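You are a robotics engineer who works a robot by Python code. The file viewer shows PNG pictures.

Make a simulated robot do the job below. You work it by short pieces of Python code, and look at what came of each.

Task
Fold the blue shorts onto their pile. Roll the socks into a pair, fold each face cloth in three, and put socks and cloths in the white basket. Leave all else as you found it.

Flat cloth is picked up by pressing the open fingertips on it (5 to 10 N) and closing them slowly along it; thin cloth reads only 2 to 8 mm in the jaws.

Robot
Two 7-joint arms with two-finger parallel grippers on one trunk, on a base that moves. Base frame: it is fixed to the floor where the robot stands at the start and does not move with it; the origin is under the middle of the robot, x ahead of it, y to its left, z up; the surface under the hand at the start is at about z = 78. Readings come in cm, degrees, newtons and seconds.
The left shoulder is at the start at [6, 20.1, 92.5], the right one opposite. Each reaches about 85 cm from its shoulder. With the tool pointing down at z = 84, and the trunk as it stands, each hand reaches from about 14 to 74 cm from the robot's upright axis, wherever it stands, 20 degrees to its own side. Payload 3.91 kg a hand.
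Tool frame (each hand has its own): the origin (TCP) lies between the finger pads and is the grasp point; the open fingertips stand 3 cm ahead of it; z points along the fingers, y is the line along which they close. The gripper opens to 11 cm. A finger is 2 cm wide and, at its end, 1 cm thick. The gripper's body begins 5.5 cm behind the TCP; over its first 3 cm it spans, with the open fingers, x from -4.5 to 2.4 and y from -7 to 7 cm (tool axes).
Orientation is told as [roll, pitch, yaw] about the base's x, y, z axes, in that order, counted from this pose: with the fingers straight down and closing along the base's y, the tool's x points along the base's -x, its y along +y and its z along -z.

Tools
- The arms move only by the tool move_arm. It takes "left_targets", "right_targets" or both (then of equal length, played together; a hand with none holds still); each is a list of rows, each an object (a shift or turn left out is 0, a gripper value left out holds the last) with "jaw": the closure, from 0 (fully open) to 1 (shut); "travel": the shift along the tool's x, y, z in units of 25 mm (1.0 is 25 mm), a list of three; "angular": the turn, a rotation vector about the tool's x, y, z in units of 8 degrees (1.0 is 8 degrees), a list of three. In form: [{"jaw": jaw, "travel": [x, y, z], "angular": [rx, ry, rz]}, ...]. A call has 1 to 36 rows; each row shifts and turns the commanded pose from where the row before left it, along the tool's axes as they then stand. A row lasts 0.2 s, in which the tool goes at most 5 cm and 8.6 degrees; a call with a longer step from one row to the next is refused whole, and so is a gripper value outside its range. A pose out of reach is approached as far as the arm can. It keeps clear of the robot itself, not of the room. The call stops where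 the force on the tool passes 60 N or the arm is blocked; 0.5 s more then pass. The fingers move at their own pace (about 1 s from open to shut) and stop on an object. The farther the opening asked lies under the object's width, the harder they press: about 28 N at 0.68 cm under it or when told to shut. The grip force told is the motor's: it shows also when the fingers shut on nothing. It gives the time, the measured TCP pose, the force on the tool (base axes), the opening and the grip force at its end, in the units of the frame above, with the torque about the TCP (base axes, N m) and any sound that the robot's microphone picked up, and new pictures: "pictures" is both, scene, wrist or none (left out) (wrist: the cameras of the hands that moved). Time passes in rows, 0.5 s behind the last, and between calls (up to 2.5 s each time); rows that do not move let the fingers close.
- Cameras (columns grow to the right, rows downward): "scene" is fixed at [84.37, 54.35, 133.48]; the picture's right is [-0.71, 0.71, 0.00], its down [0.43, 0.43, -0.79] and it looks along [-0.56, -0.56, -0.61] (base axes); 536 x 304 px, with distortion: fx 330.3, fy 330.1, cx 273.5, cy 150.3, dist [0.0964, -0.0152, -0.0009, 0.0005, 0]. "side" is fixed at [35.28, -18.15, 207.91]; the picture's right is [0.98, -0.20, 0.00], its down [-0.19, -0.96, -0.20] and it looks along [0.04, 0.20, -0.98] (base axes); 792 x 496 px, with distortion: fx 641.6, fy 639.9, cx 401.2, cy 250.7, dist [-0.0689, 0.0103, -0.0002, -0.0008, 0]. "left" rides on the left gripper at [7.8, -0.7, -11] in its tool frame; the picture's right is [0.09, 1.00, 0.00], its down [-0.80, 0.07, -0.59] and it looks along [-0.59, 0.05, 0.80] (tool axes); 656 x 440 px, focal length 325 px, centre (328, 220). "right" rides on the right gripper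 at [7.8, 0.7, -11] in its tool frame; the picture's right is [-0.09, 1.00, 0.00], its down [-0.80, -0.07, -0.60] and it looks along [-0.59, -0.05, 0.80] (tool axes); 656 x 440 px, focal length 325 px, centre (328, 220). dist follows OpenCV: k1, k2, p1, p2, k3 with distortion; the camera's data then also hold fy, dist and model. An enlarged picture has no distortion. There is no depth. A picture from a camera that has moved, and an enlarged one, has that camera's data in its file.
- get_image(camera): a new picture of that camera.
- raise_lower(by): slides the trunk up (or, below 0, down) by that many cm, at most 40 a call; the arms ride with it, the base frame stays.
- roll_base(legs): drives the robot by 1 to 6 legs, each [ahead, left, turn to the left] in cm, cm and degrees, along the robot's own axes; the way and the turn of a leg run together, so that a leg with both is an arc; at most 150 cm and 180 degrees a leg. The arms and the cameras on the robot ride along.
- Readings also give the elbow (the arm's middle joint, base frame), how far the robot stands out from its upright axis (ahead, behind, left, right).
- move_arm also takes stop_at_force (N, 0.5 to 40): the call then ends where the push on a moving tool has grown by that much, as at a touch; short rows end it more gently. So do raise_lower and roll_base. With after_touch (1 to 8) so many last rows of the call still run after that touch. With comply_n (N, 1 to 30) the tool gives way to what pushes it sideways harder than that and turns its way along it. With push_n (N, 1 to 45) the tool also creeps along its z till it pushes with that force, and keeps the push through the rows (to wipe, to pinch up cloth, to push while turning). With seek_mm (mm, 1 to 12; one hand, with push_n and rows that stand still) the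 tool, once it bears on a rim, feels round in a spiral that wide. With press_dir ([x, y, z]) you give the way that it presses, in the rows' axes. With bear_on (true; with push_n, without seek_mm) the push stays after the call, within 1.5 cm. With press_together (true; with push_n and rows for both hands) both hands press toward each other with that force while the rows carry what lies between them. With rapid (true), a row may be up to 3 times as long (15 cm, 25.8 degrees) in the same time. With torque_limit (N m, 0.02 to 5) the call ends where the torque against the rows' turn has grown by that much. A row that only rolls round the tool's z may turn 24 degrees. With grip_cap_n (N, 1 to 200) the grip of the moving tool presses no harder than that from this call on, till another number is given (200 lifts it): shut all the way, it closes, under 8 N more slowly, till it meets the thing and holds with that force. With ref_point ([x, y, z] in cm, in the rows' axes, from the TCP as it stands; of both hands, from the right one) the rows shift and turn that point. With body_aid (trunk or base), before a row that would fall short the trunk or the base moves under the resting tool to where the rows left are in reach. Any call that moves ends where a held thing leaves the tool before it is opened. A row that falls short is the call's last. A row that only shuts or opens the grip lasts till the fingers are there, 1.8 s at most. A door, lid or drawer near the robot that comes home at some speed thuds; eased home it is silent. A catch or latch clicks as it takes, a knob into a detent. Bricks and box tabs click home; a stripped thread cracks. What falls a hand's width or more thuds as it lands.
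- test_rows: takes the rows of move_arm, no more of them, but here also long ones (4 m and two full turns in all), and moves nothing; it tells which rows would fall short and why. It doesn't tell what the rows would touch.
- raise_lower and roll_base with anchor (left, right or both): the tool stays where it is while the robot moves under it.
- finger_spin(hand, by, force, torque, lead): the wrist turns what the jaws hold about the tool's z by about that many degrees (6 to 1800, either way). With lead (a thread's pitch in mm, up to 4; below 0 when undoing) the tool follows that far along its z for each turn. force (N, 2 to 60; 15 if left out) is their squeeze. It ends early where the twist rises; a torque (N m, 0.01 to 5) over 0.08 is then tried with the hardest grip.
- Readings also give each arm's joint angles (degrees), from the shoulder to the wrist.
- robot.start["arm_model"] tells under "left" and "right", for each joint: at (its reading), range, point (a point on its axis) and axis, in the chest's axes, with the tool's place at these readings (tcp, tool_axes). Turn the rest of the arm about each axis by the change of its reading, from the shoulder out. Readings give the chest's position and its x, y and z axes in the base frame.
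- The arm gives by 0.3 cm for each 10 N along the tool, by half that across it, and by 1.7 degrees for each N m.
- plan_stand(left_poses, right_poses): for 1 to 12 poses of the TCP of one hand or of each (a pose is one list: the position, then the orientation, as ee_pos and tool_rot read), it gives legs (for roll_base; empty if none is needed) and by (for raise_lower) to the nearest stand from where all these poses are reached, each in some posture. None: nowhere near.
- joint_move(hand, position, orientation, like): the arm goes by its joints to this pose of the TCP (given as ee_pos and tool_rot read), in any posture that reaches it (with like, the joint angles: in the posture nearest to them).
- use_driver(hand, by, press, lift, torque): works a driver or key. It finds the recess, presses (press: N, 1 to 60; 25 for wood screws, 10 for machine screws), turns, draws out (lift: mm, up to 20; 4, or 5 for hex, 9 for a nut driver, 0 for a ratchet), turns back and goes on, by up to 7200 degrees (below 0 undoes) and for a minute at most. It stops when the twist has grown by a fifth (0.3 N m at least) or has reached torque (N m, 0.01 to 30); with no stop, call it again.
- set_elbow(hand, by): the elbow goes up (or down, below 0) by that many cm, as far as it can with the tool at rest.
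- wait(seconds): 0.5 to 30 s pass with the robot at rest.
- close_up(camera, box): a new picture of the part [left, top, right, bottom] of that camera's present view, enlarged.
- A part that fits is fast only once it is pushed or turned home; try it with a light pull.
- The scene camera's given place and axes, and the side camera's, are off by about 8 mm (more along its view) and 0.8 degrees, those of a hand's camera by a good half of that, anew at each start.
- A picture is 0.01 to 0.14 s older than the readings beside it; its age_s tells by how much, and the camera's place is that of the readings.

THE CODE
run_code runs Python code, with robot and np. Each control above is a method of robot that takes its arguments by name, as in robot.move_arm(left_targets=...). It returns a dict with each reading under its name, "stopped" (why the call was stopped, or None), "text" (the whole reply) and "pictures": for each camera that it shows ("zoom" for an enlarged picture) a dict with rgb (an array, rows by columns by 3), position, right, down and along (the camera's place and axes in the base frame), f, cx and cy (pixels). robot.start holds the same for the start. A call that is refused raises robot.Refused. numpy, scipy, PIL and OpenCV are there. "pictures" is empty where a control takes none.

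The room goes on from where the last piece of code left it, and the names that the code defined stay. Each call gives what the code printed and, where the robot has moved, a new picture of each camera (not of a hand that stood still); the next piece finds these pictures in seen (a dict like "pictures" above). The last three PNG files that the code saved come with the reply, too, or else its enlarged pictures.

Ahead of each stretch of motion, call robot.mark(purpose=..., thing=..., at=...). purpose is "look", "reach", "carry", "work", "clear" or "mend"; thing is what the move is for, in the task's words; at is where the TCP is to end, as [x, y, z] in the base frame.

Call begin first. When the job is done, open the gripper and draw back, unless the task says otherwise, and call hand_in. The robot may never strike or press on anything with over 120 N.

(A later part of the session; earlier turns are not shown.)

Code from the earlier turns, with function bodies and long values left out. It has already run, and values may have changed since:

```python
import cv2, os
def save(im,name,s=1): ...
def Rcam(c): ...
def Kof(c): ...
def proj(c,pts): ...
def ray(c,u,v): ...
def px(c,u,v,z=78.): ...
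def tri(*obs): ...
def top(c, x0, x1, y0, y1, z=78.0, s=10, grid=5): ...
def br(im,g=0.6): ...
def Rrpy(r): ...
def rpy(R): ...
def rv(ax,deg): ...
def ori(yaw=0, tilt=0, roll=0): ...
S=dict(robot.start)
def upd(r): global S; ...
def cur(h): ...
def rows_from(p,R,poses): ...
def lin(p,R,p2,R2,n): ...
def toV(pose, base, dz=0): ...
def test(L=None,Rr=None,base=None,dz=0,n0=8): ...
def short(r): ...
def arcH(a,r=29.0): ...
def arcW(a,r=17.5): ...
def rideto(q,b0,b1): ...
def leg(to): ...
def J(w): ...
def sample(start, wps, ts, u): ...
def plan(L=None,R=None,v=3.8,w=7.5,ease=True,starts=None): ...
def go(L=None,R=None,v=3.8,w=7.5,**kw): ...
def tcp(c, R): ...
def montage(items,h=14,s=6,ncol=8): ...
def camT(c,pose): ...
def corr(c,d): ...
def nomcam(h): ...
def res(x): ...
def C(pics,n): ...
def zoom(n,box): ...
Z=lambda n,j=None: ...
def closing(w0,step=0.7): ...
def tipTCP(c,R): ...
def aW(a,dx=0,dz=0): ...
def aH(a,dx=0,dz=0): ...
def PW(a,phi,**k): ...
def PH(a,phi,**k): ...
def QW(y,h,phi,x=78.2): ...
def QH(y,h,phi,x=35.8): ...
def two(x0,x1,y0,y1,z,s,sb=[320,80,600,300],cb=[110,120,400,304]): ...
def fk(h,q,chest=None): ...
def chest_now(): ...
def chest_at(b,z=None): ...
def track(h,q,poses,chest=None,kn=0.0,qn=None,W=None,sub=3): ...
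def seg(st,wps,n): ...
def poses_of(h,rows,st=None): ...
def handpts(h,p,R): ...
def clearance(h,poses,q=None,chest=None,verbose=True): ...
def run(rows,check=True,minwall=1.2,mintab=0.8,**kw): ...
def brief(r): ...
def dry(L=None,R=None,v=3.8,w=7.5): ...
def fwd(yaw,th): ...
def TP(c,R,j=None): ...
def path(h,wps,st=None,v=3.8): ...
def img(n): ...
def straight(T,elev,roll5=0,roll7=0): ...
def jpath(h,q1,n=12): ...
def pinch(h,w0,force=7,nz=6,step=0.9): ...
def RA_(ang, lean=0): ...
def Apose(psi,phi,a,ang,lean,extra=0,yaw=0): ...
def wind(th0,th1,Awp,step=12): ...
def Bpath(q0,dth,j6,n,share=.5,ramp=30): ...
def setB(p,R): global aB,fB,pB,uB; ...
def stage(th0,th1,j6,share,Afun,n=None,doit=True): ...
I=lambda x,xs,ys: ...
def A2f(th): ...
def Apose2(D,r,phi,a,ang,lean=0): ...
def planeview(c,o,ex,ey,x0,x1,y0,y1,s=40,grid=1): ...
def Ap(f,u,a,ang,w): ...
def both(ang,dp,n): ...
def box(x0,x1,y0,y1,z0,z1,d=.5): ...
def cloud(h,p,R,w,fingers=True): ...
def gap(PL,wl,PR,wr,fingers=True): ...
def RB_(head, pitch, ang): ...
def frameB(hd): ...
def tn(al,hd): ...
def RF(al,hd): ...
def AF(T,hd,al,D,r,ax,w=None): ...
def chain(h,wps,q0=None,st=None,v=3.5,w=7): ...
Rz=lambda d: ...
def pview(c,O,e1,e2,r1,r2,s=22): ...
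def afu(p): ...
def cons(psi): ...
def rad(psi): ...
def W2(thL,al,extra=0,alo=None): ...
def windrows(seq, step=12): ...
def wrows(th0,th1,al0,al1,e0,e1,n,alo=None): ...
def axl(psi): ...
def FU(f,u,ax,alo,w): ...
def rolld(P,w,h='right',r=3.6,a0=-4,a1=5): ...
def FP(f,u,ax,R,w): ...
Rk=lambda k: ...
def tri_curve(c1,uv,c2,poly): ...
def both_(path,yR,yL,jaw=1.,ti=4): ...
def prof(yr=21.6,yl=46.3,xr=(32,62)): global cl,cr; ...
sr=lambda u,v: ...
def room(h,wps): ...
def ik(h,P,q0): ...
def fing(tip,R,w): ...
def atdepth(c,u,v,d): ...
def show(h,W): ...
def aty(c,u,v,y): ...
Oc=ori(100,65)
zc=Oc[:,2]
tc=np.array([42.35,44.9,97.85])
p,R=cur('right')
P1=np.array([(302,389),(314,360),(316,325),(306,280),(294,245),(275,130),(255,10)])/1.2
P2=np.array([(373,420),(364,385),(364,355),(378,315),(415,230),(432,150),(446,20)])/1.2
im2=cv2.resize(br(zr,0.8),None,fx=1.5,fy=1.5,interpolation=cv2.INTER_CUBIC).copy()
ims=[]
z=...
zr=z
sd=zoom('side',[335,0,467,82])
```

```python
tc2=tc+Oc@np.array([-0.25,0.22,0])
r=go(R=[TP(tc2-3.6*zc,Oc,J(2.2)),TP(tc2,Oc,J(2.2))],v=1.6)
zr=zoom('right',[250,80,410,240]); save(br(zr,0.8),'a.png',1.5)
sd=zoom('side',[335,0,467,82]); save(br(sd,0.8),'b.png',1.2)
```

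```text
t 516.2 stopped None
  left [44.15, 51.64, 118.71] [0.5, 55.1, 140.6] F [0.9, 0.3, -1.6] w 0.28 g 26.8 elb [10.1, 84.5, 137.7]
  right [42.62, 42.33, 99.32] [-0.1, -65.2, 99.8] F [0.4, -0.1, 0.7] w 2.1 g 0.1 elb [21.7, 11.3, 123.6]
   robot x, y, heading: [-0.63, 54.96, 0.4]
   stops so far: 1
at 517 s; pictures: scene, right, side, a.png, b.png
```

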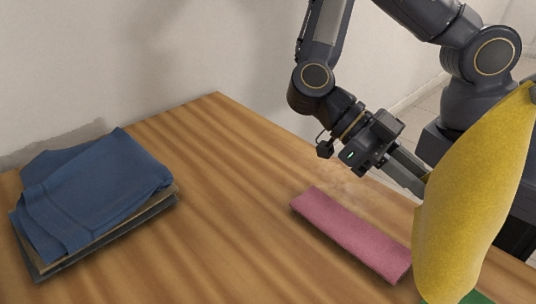

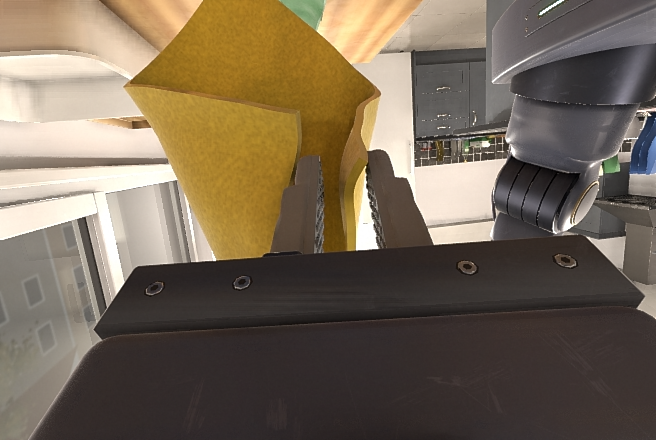

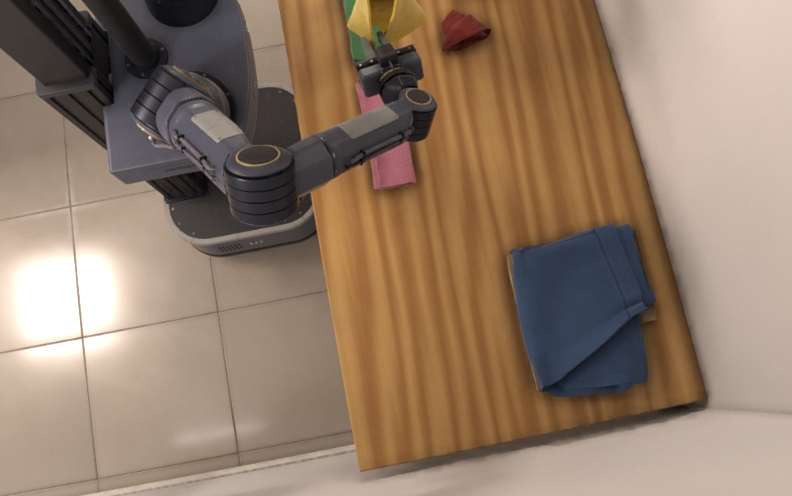

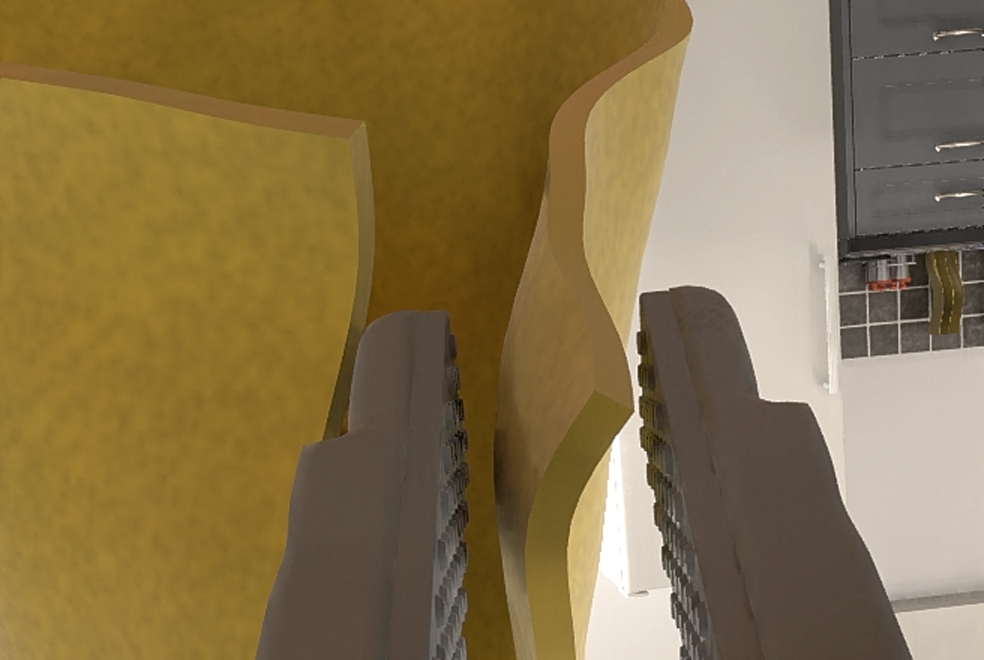

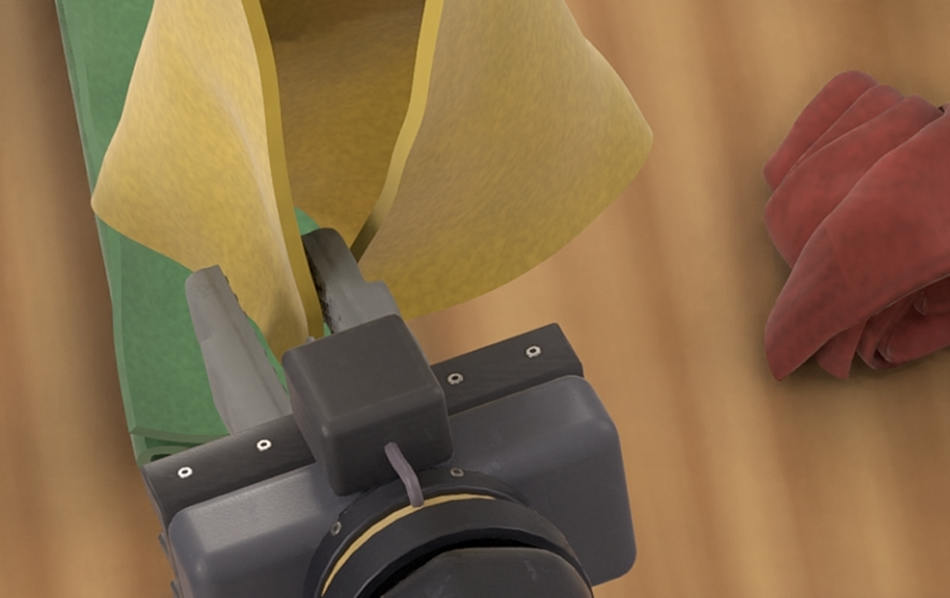

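```python
r=run({'right':Z(1,J(1.5))+Z(2,1.0)})
zr=zoom('right',[250,80,410,240]); save(br(zr,0.8),'a.png',1.2)
```

```text
t 521.6 stopped None
  left [44.15, 51.64, 118.71] [0.5, 55.1, 140.6] F [1.0, 0.3, -1.4] w 0.28 g 26.7 elb [10.0, 84.5, 137.7]
  right [42.57, 42.33, 99.34] [-0.6, -64.8, 100.3] F [0.3, -0.2, 0.2] w 0.28 g 27.6 elb [21.6, 11.4, 123.7]
   robot x, y, heading: [-0.63, 54.96, 0.4]
   stops so far: 1
at 522 s; pictures: scene, right, side, a.png
```

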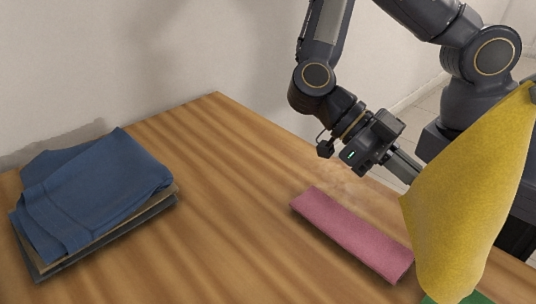

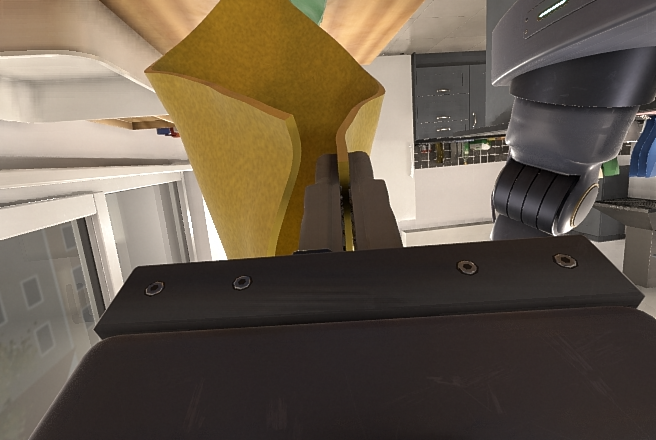

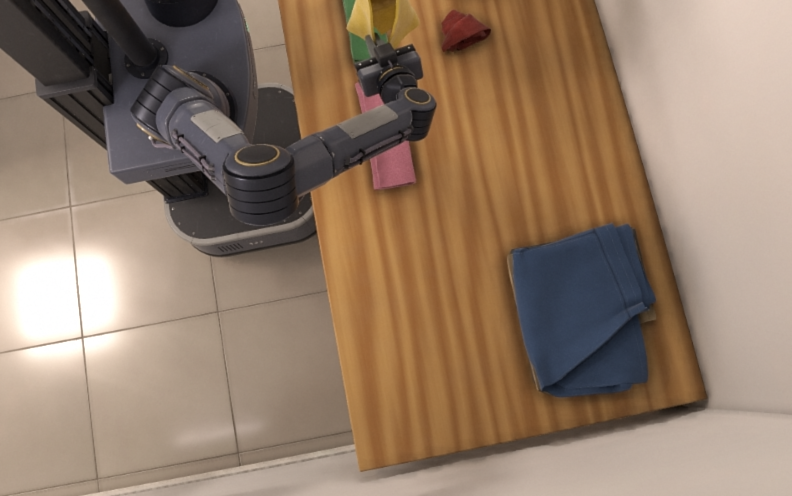

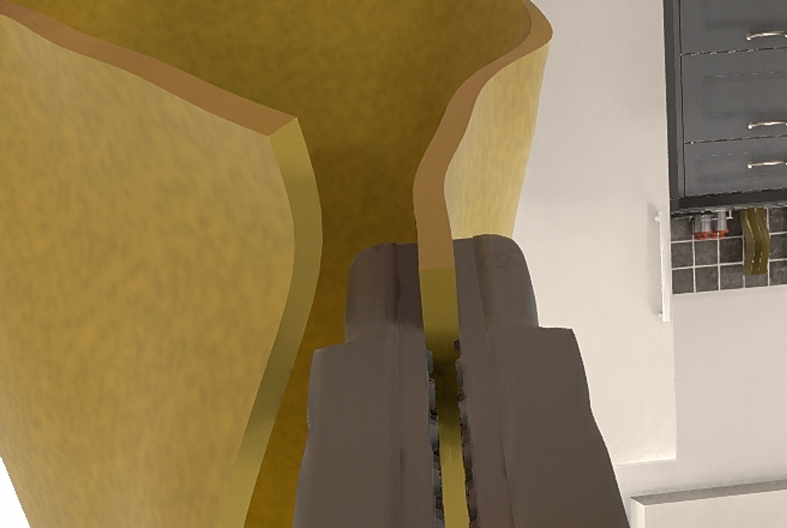

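```python
Lw=[TP([46,56,115],ori(-168,-33),1.),TP([46.5,62.3,111],ori(-120,-10),1.),TP([47,65.6,107],ori(-90,4),1.)]
Rw=[TP([44,43.7,101.8],ori(97,44),1.),TP([45.8,44,105.3],ori(93,20),1.),TP([47,44.4,107],ori(90,4),1.)]
rows=plan(Lw,Rw); pl=poses_of('left',rows['left']); pr=poses_of('right',rows['right'])
print([round(float(np.linalg.norm(a[0]+3*a[1][:,2]-b[0]-3*b[1][:,2])),1) for a,b in zip(pl,pr)])
print([round(gap(a,.3,b,.3),1) for a,b in zip(pl,pr)])
dry(Lw,Rw)
robot.mark(purpose='work',thing='yellow face cloth',at=[47,44.2,110])
r=go(Lw,Rw); print(S['left_joint angles'],S['right_joint angles'])
```

```text
[19.8, 19.4, 19.0, 18.7, 18.5, 18.3, 18.2, 18.2, 18.1, 18.2, 18.2, 18.3, 18.5, 18.8, 19.2, 19.5, 19.9, 20.4, 20.9, 21.2]
[13.7, 13.5, 13.3, 13.1, 13.1, 13.1, 12.1, 11.1, 10.5, 10.0, 9.6, 9.3, 9.3, 9.7, 10.3, 10.4, 10.7, 11.1, 11.7, 12.1]
20 rows every row is in reach
  left wall 82.5 table 37.3 err 0.0 jointroom 16 q [-27.  26.  -9.  82. -11.  78. -68.] elb [ 18.7  79.  136.4]
  right wall 40.7 table 16.6 err 0.0 jointroom 33 q [ -2.  28.  28.  82. -27.  82. -56.] elb [ 21.5  25.  133.6]
t 528.3 stopped None
  left [47.06, 65.82, 110.02] [-0.1, -4.1, -90.2] F [-0.4, -0.5, 0.2] w 0.28 g 26.9 elb [18.6, 79.2, 136.4]
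  right [46.96, 44.12, 109.95] [0.2, -4.3, 90.1] F [-0.4, 0.4, -0.4] w 0.28 g 28.0 elb [21.3, 24.9, 133.7]
   robot x, y, heading: [-0.62, 54.96, 0.4]
   stops so far: 1
[-27.6, 25.9, -9.1, 82.3, -11.4, 77.7, -68.2] [-1.0, 27.6, 29.0, 82.8, -27.1, 81.7, -55.8]
at 528 s; pictures: scene, right, left, side
```

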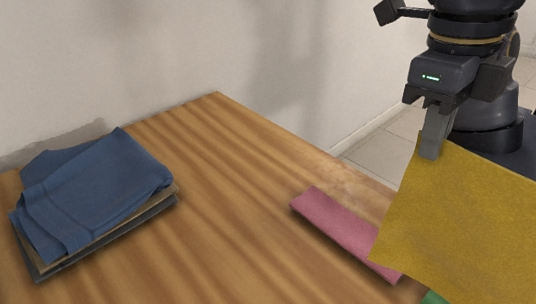

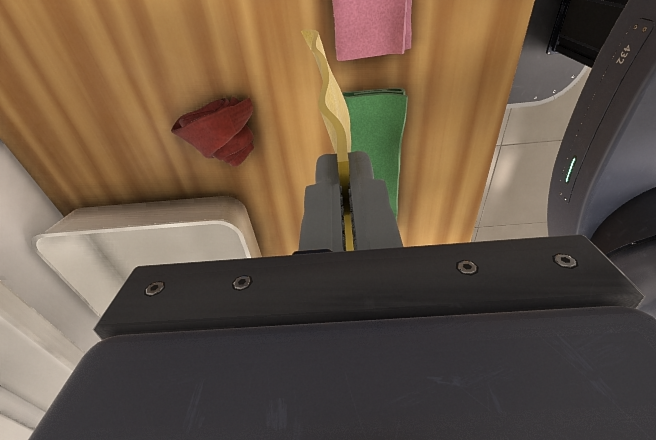

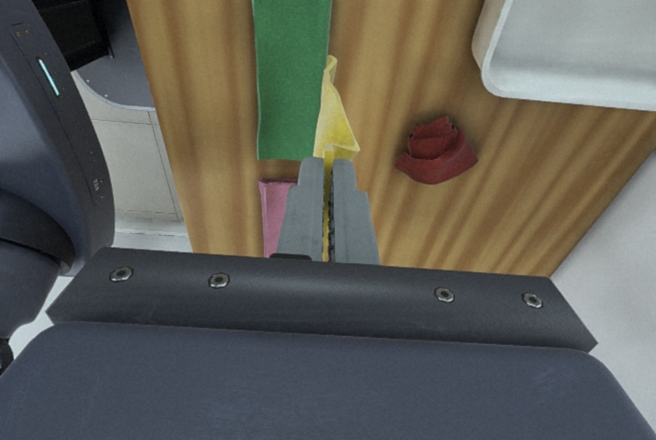

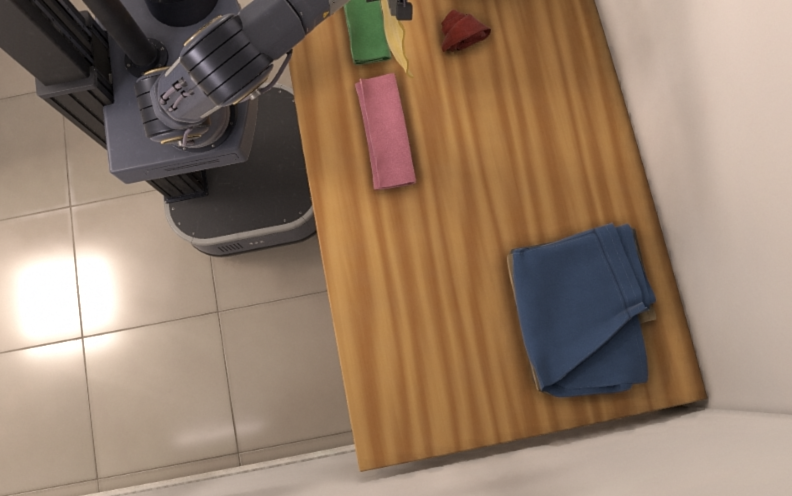

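```python
zl=zoom('left',[270,30,400,180]); save(br(zl,0.85),'a.png',1.3)
robot.mark(purpose='carry',thing='yellow face cloth',at=[47,78.5,110])
r=upd(robot.roll_base(legs=[leg([-0.6,89.3,0.])])); brief(r)
```

```text
t 536.0 stopped stopped in leg 1: the robot was blocked (the scanner: something stands in the base's way); the commanded pose is now the measured one
  left [47.32, 97.86, 110.01] [-0.1, -4.1, -90.7] F [-0.1, -0.6, 0.0] w 0.28 g 26.7 elb [19.0, 111.5, 136.4]
  right [47.1, 76.16, 110.01] [0.2, -4.3, 89.7] F [-0.3, 0.4, 0.0] w 0.28 g 27.7 elb [21.2, 57.2, 133.7]
   robot x, y, heading: [-0.22, 87.68, -0.3]
   stops so far: 2
   stopped in leg 1: the robot was blocked (the scanner: something stands in the base's way); the commanded pose is now the measured one
at 536 s; pictures: scene, right, left, side, a.png
```

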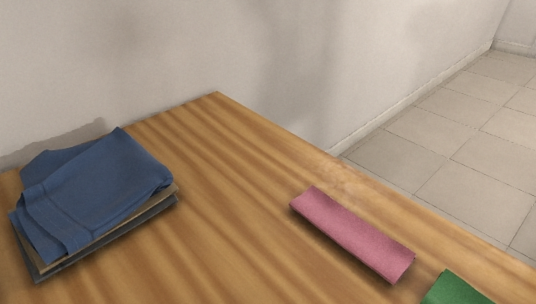

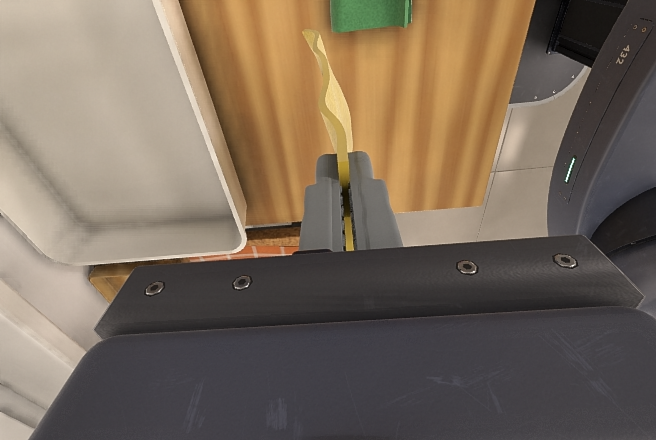

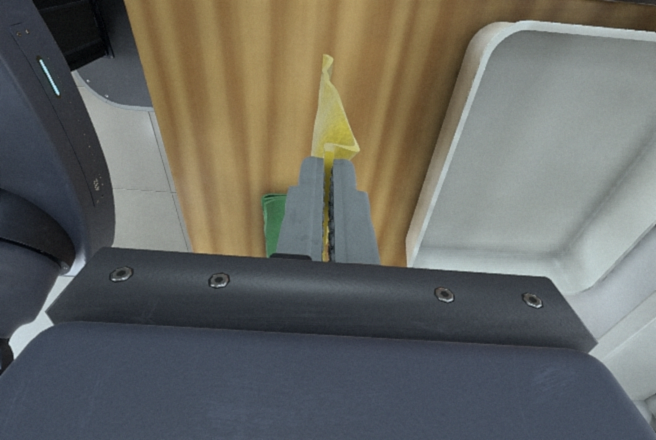

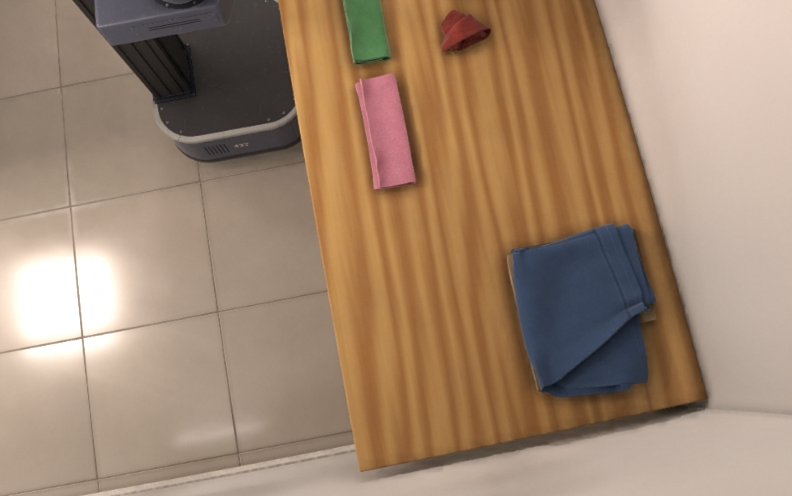

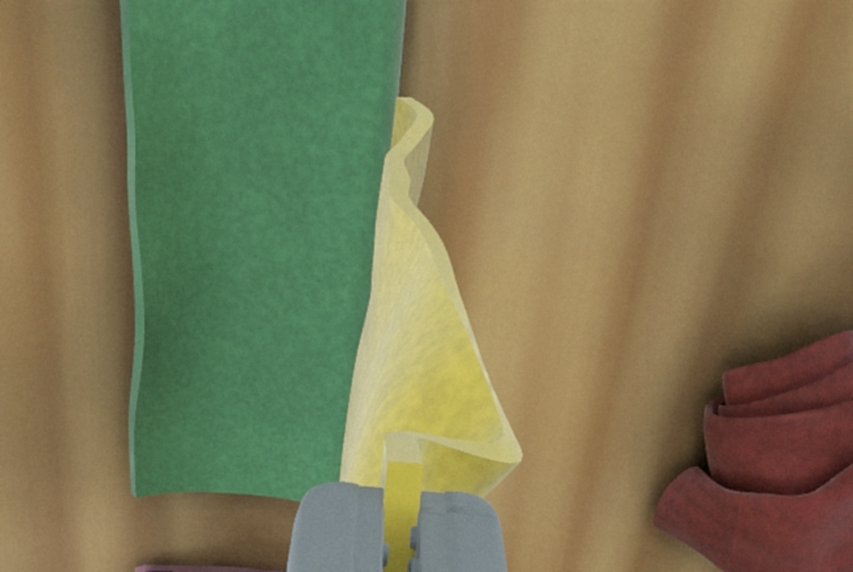

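```python
cr=img('right'); cl=img('left')
save(np.hstack([top(cr,22,70,66,108,z=78.3,s=13,grid=4),top(cl,22,70,66,108,z=78.3,s=13,grid=4)]),'a.png')
save(np.hstack([top(cr,55,98,58,108,z=86,s=12,grid=4),top(cl,55,98,58,108,z=86,s=12,grid=4)]),'b.png')
```

```text
at 536 s; pictures: a.png, b.png
```

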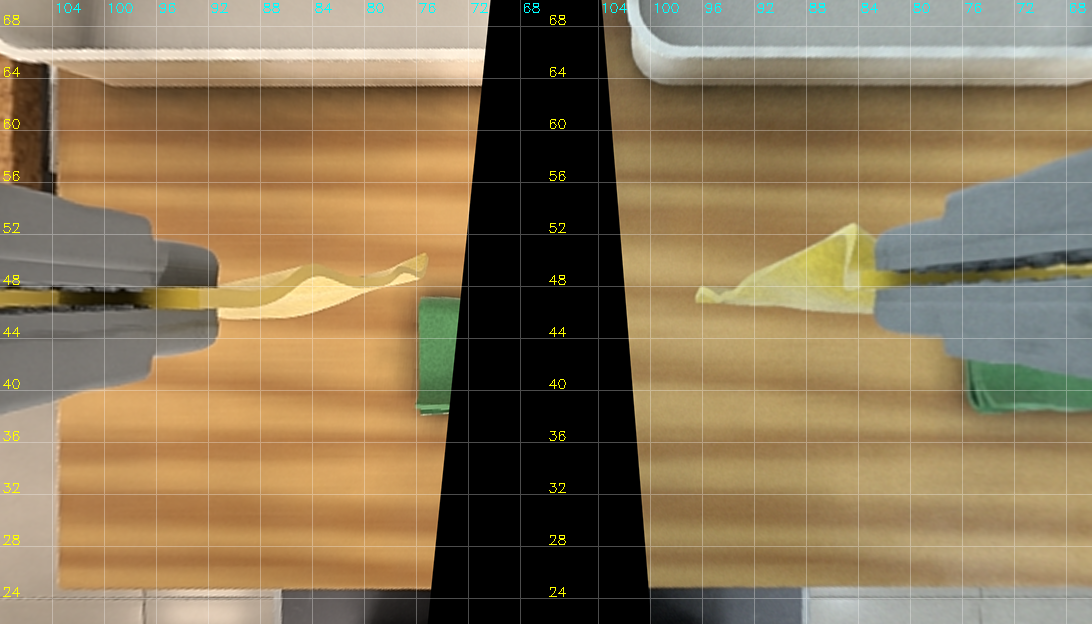

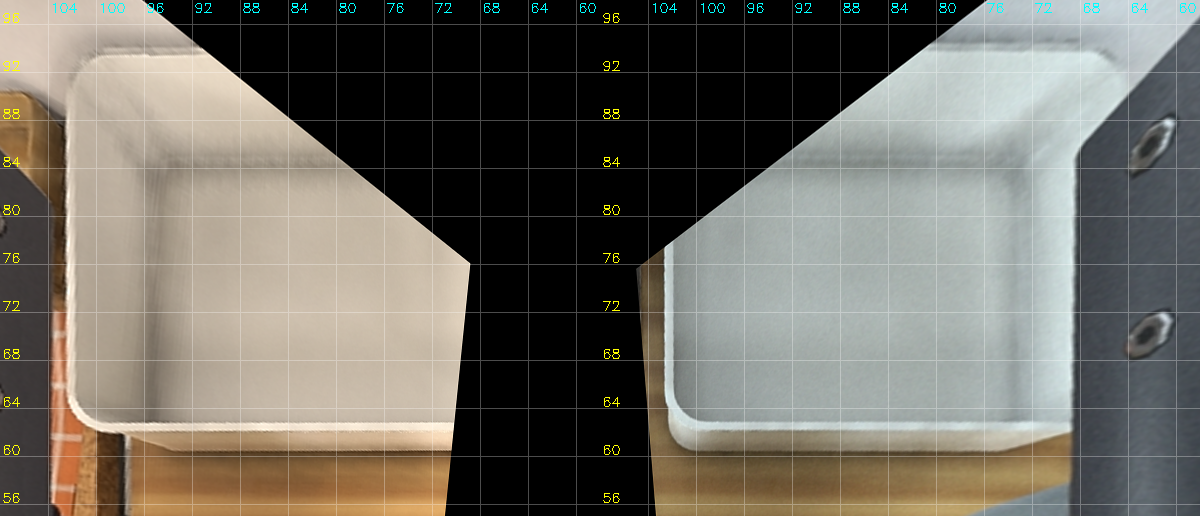

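```python
def both2(path,yR,yL,jaw=1.,tR=4,tL=4):
    L=[TP([x,yL,z],rv([0,1,0],-th)@ori(-90,tL),jaw) for x,z,th in path]
    R=[TP([x,yR,z],rv([0,1,0],-th)@ori(90,tR),jaw) for x,z,th in path]
    return L,R
yR,yL=79.4,100.9
pth=[(50.5,105,3),(53.5,102,8),(51.2,98,12),(43.2,89.7,13),(38.3,86,5),(35.4,84.1,3),(34.0,82.9,-2),(34.9,82.3,-16),(36.8,81.8,-30),(39.0,81.3,-40)]
Lw,Rw=both2(pth,yR,yL,tL=-7)
rows=plan(Lw,Rw,v=2.5,w=6); pl=poses_of('left',rows['left']); pr=poses_of('right',rows['right'])
print(len(pl),min(gap(a,.3,b,.3) for a,b in zip(pl,pr)))
dry(Lw,Rw,v=2.5,w=6)
robot.mark(purpose='work',thing='yellow face cloth',at=[41,79.2,83.6])
r=go(Lw,Rw,v=2.5,w=6)
prof(yR-2,yL+1.6)
save(np.hstack([top(cr,28,66,72,108,z=78.3,s=14,grid=4),top(cl,28,66,72,108,z=78.3,s=14,grid=4)]),'b.png')
```

```text
22 10.324138936342313
22 rows every row is in reach
  left wall 99.0 table 4.8 err 0.0 jointroom 28 q [-11.  63.  -5.  81. -13.  82. -71.] elb [ 35.1 107.5 122.2]
  right wall 86.9 table 5.2 err 0.0 jointroom 28 q [  6.  66.  24.  80. -24.  83. -54.] elb [ 36.6  59.5 117.5]
t 541.1 stopped None
  left [40.95, 100.53, 83.59] [-40.3, 5.4, -94.6] F [-1.9, -2.2, 0.7] w 0.28 g 26.4 elb [35.1, 107.6, 122.4]
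  right [40.86, 79.19, 83.52] [40.0, -2.9, 87.1] F [-0.2, 1.4, 0.6] w 0.28 g 28.2 elb [36.2, 59.5, 117.7]
   robot x, y, heading: [-0.22, 87.68, -0.3]
   stops so far: 2
at 541 s; pictures: scene, right, left, side, a.png, b.png
```

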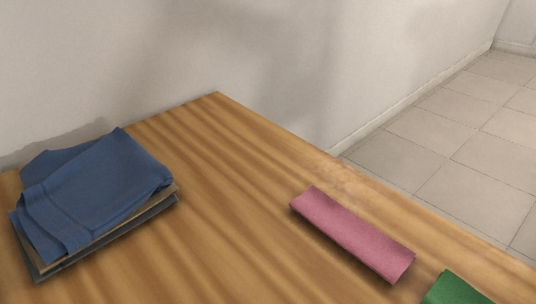

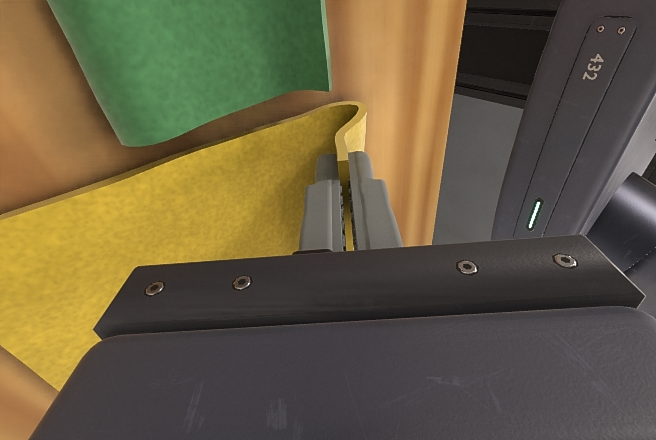

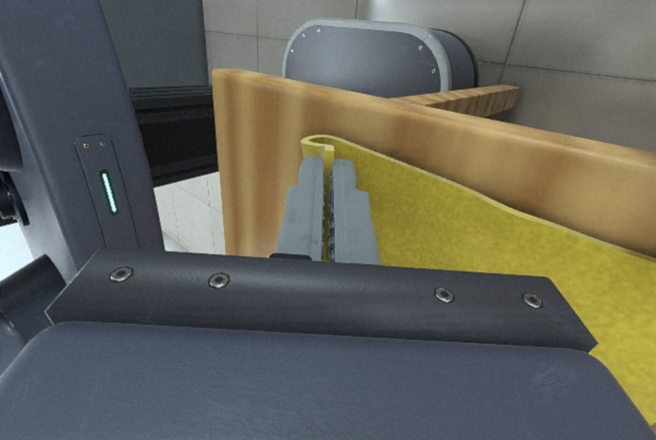

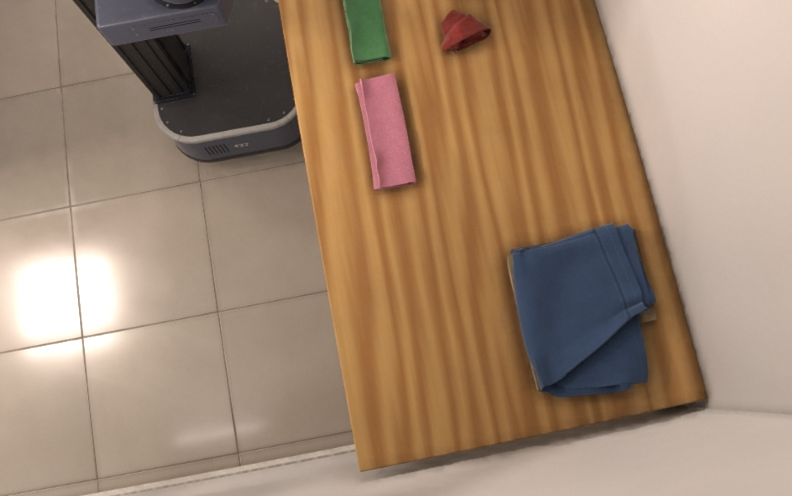

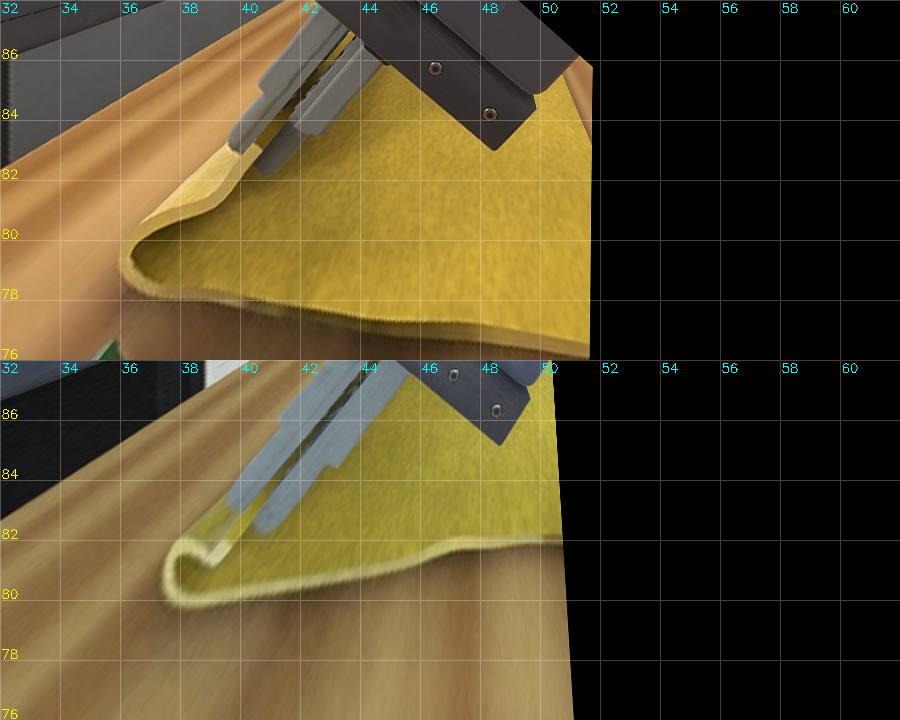

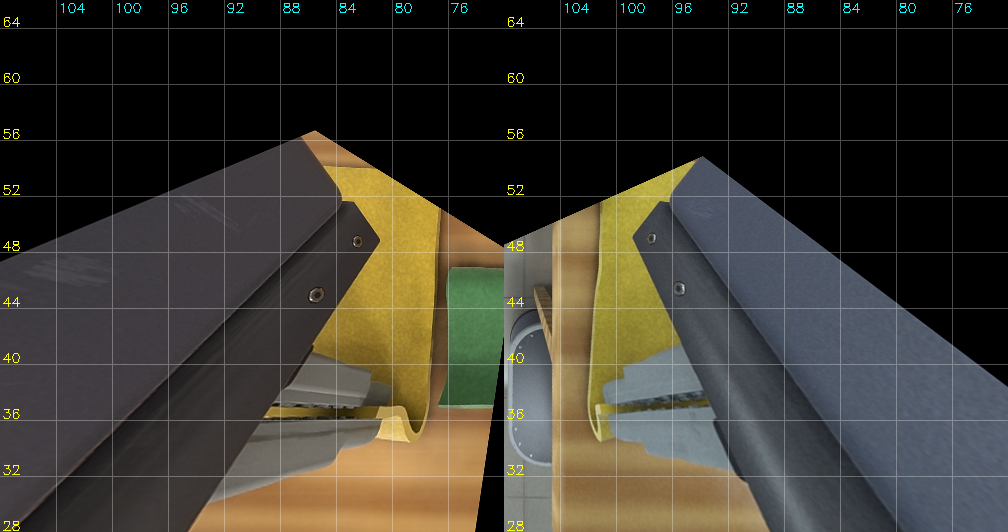

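```python
a=zoom('left',[556,370,656,440]); b=zoom('right',[0,330,130,440])
save(np.hstack([br(a,0.9),br(b,0.9)]),'a.png')
save(np.hstack([top(a,48,58,88,102,z=78.4,s=40,grid=1),top(b,48,58,75,89,z=78.4,s=40,grid=1)]),'b.png')
```

```text
at 541 s; pictures: a.png, b.png
```

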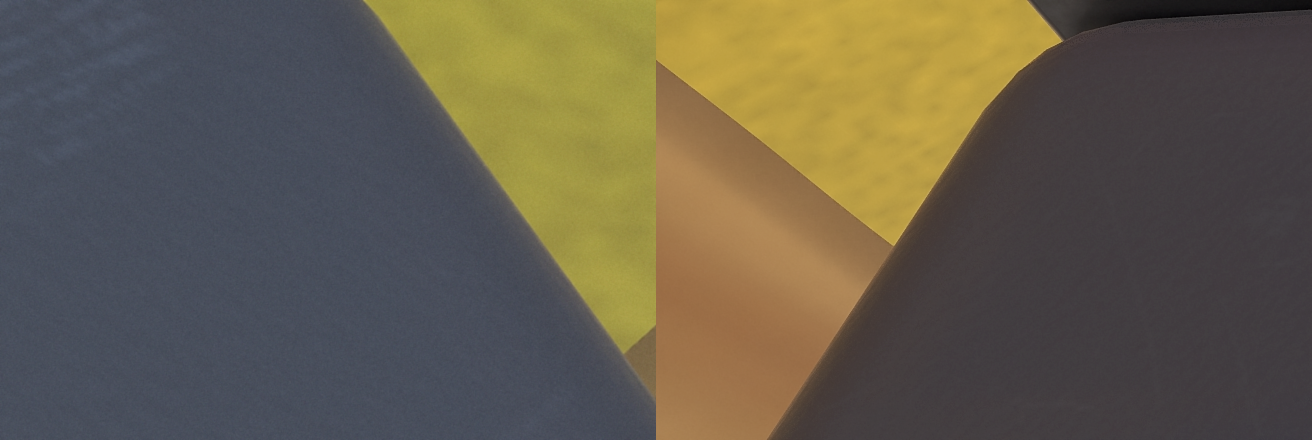

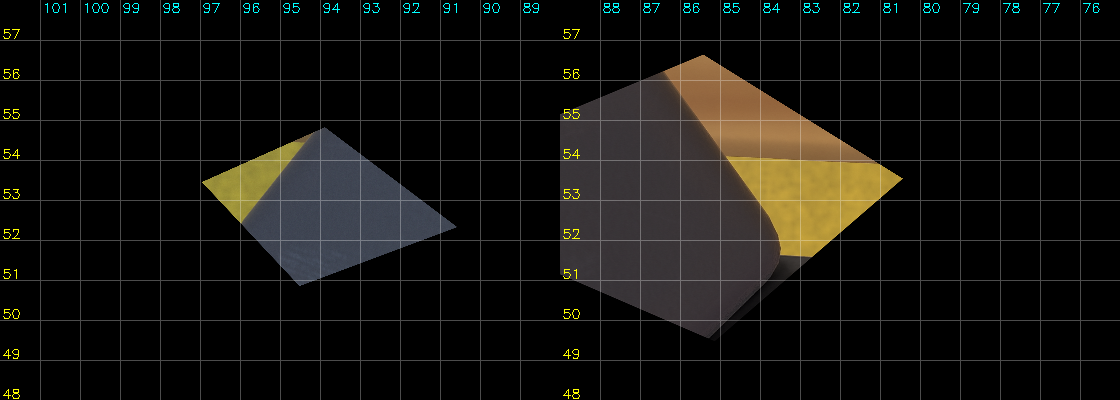

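```python
def two(pR,pL,jaw=1.,tR=4,tL=4):
    R=[TP([x,y,z],rv([0,1,0],-th)@ori(90,tR),jaw) for x,y,z,th in pR]
    L=[TP([x,y,z],rv([0,1,0],-th)@ori(-90,tL),jaw) for x,y,z,th in pL]
    return L,R
Lw,Rw=two([(40.6,79.25,80.7,-44),(41.8,79.15,79.6,-45)],[(41.7,100.6,80.7,-44),(43.1,100.45,79.65,-45)],tL=-5)
dry(Lw,Rw,v=1.6,w=5)
r=go(Lw,Rw,v=1.6,w=5)
prof(77.3,101.7)
save(np.hstack([top(cr,28,60,72,108,z=78.8,s=14,grid=4),top(cl,28,60,72,108,z=78.8,s=14,grid=4)]),'b.png')
```

```text
4 rows every row is in reach
  left wall 99.0 table 2.4 err 0.0 jointroom 22 q [ -8.  73.  -4.  63. -11.  93. -74.] elb [ 37.7 106.9 116.7]
  right wall 88.9 table 2.5 err 0.0 jointroom 24 q [  6.  73.  23.  67. -23.  91. -58.] elb [ 38.3  61.2 113.6]
t 542.4 stopped None
  left [45.21, 100.19, 81.77] [-45.1, 3.6, -93.5] F [-2.8, -1.3, 0.8] w 0.28 g 26.8 elb [37.6, 107.1, 117.0]
  right [43.95, 78.93, 81.78] [45.0, -2.9, 87.2] F [-0.2, 0.1, 0.3] w 0.28 g 28.6 elb [37.9, 61.2, 113.7]
   robot x, y, heading: [-0.22, 87.68, -0.3]
   stops so far: 2
at 542 s; pictures: scene, right, left, side, a.png, b.png
```

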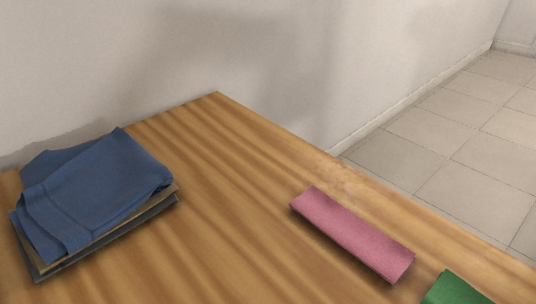

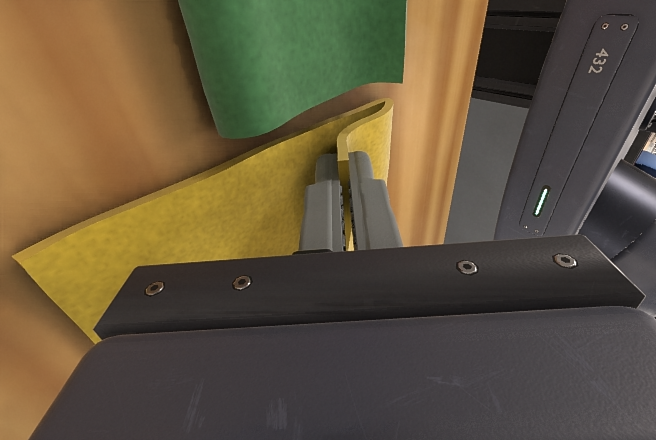

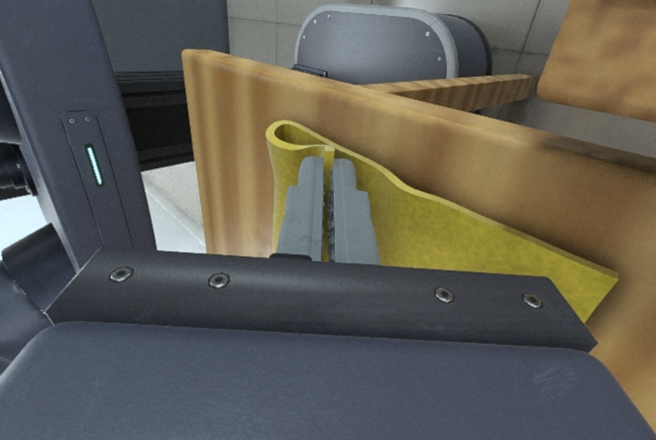

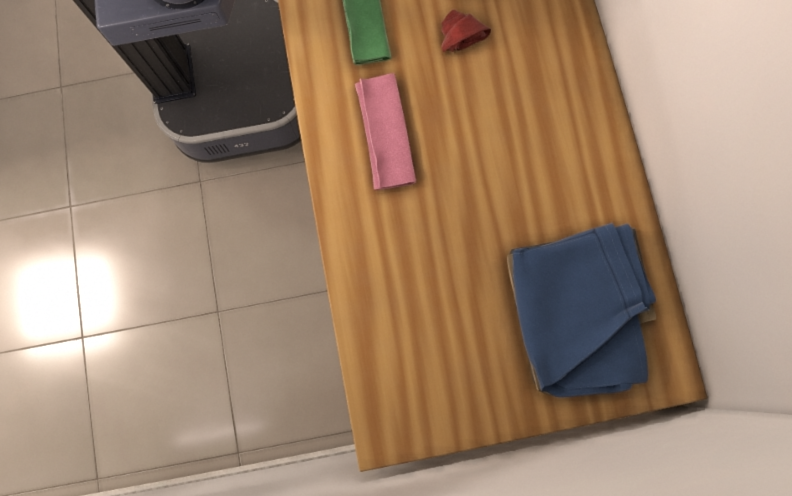

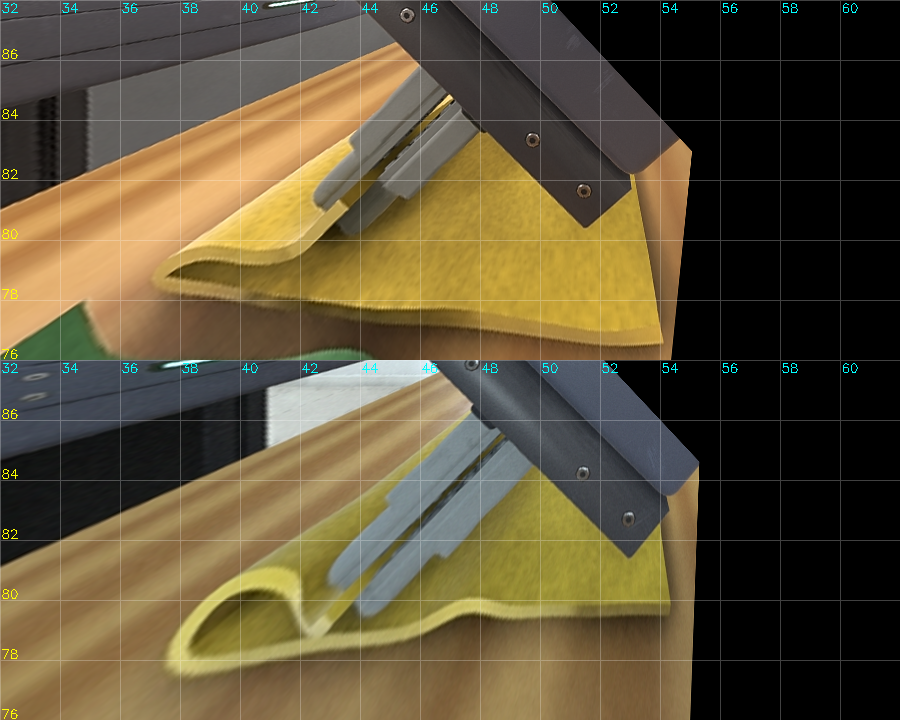

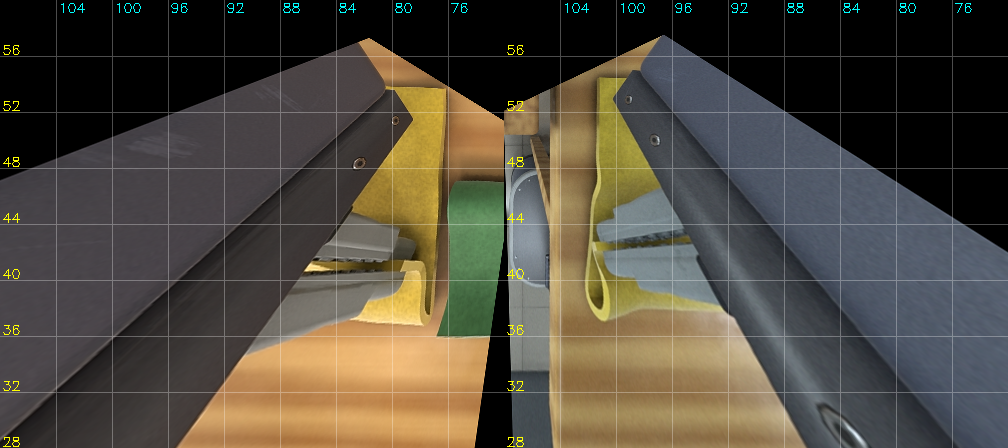

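```python
robot.mark(purpose='reach',thing='yellow face cloth',at=[52.6,78.1,82])
L1,R1=two([(41.8,79.15,80.1,-45)],[(43.1,100.45,80.15,-45)],jaw=J(1.9),tL=-5)
pl=rows_from(*cur('left'),[L1[0]])+Z(2); pr=rows_from(*cur('right'),[R1[0]])+Z(2)
def seq(h,pts):
    return [TP([x,y,z],rv([0,1,0],-th)@ori(-90 if h=='left' else 90,ti),J(w)) for x,y,z,th,ti,w in pts]
Lw=seq('left',[(46.2,100.3,82.1,-40,-3,2.2),(49.7,99.8,83.5,-22,-1,3.0),(52.95,99.4,81,-3,0,3.6),(53.05,99.4,79.1,-3,0,3.5)])
Rw=seq('right',[(45.0,79.0,82,-40,3,2.2),(48.9,78.5,83.5,-22,1,3.0),(52.3,78.15,81,-3,0,3.6),(52.4,78.15,79.1,-3,0,3.5)])
rows=plan(Lw,Rw,v=2.5,w=6.5,starts={'left':L1[0],'right':R1[0]})
r=run({'left':pl+rows['left'],'right':pr+rows['right']})
prof(76.5,101.3)
save(np.hstack([top(cr,32,62,72,108,z=78.5,s=14,grid=4),top(cl,32,62,72,108,z=78.5,s=14,grid=4)]),'b.png')
```

```text
t 545.5 stopped None
  left [53.25, 99.48, 82.15] [-3.2, -0.2, -90.1] F [0.0, 0.0, 0.3] w 3.46 g 0.1 elb [33.7, 108.5, 124.6]
  right [52.63, 78.23, 82.08] [3.0, 0.0, 90.4] F [-0.2, -0.3, 0.1] w 3.5 g 0.1 elb [34.9, 61.6, 121.4]
   robot x, y, heading: [-0.22, 87.68, -0.3]
   stops so far: 2
at 545 s; pictures: scene, right, left, side, a.png, b.png
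```

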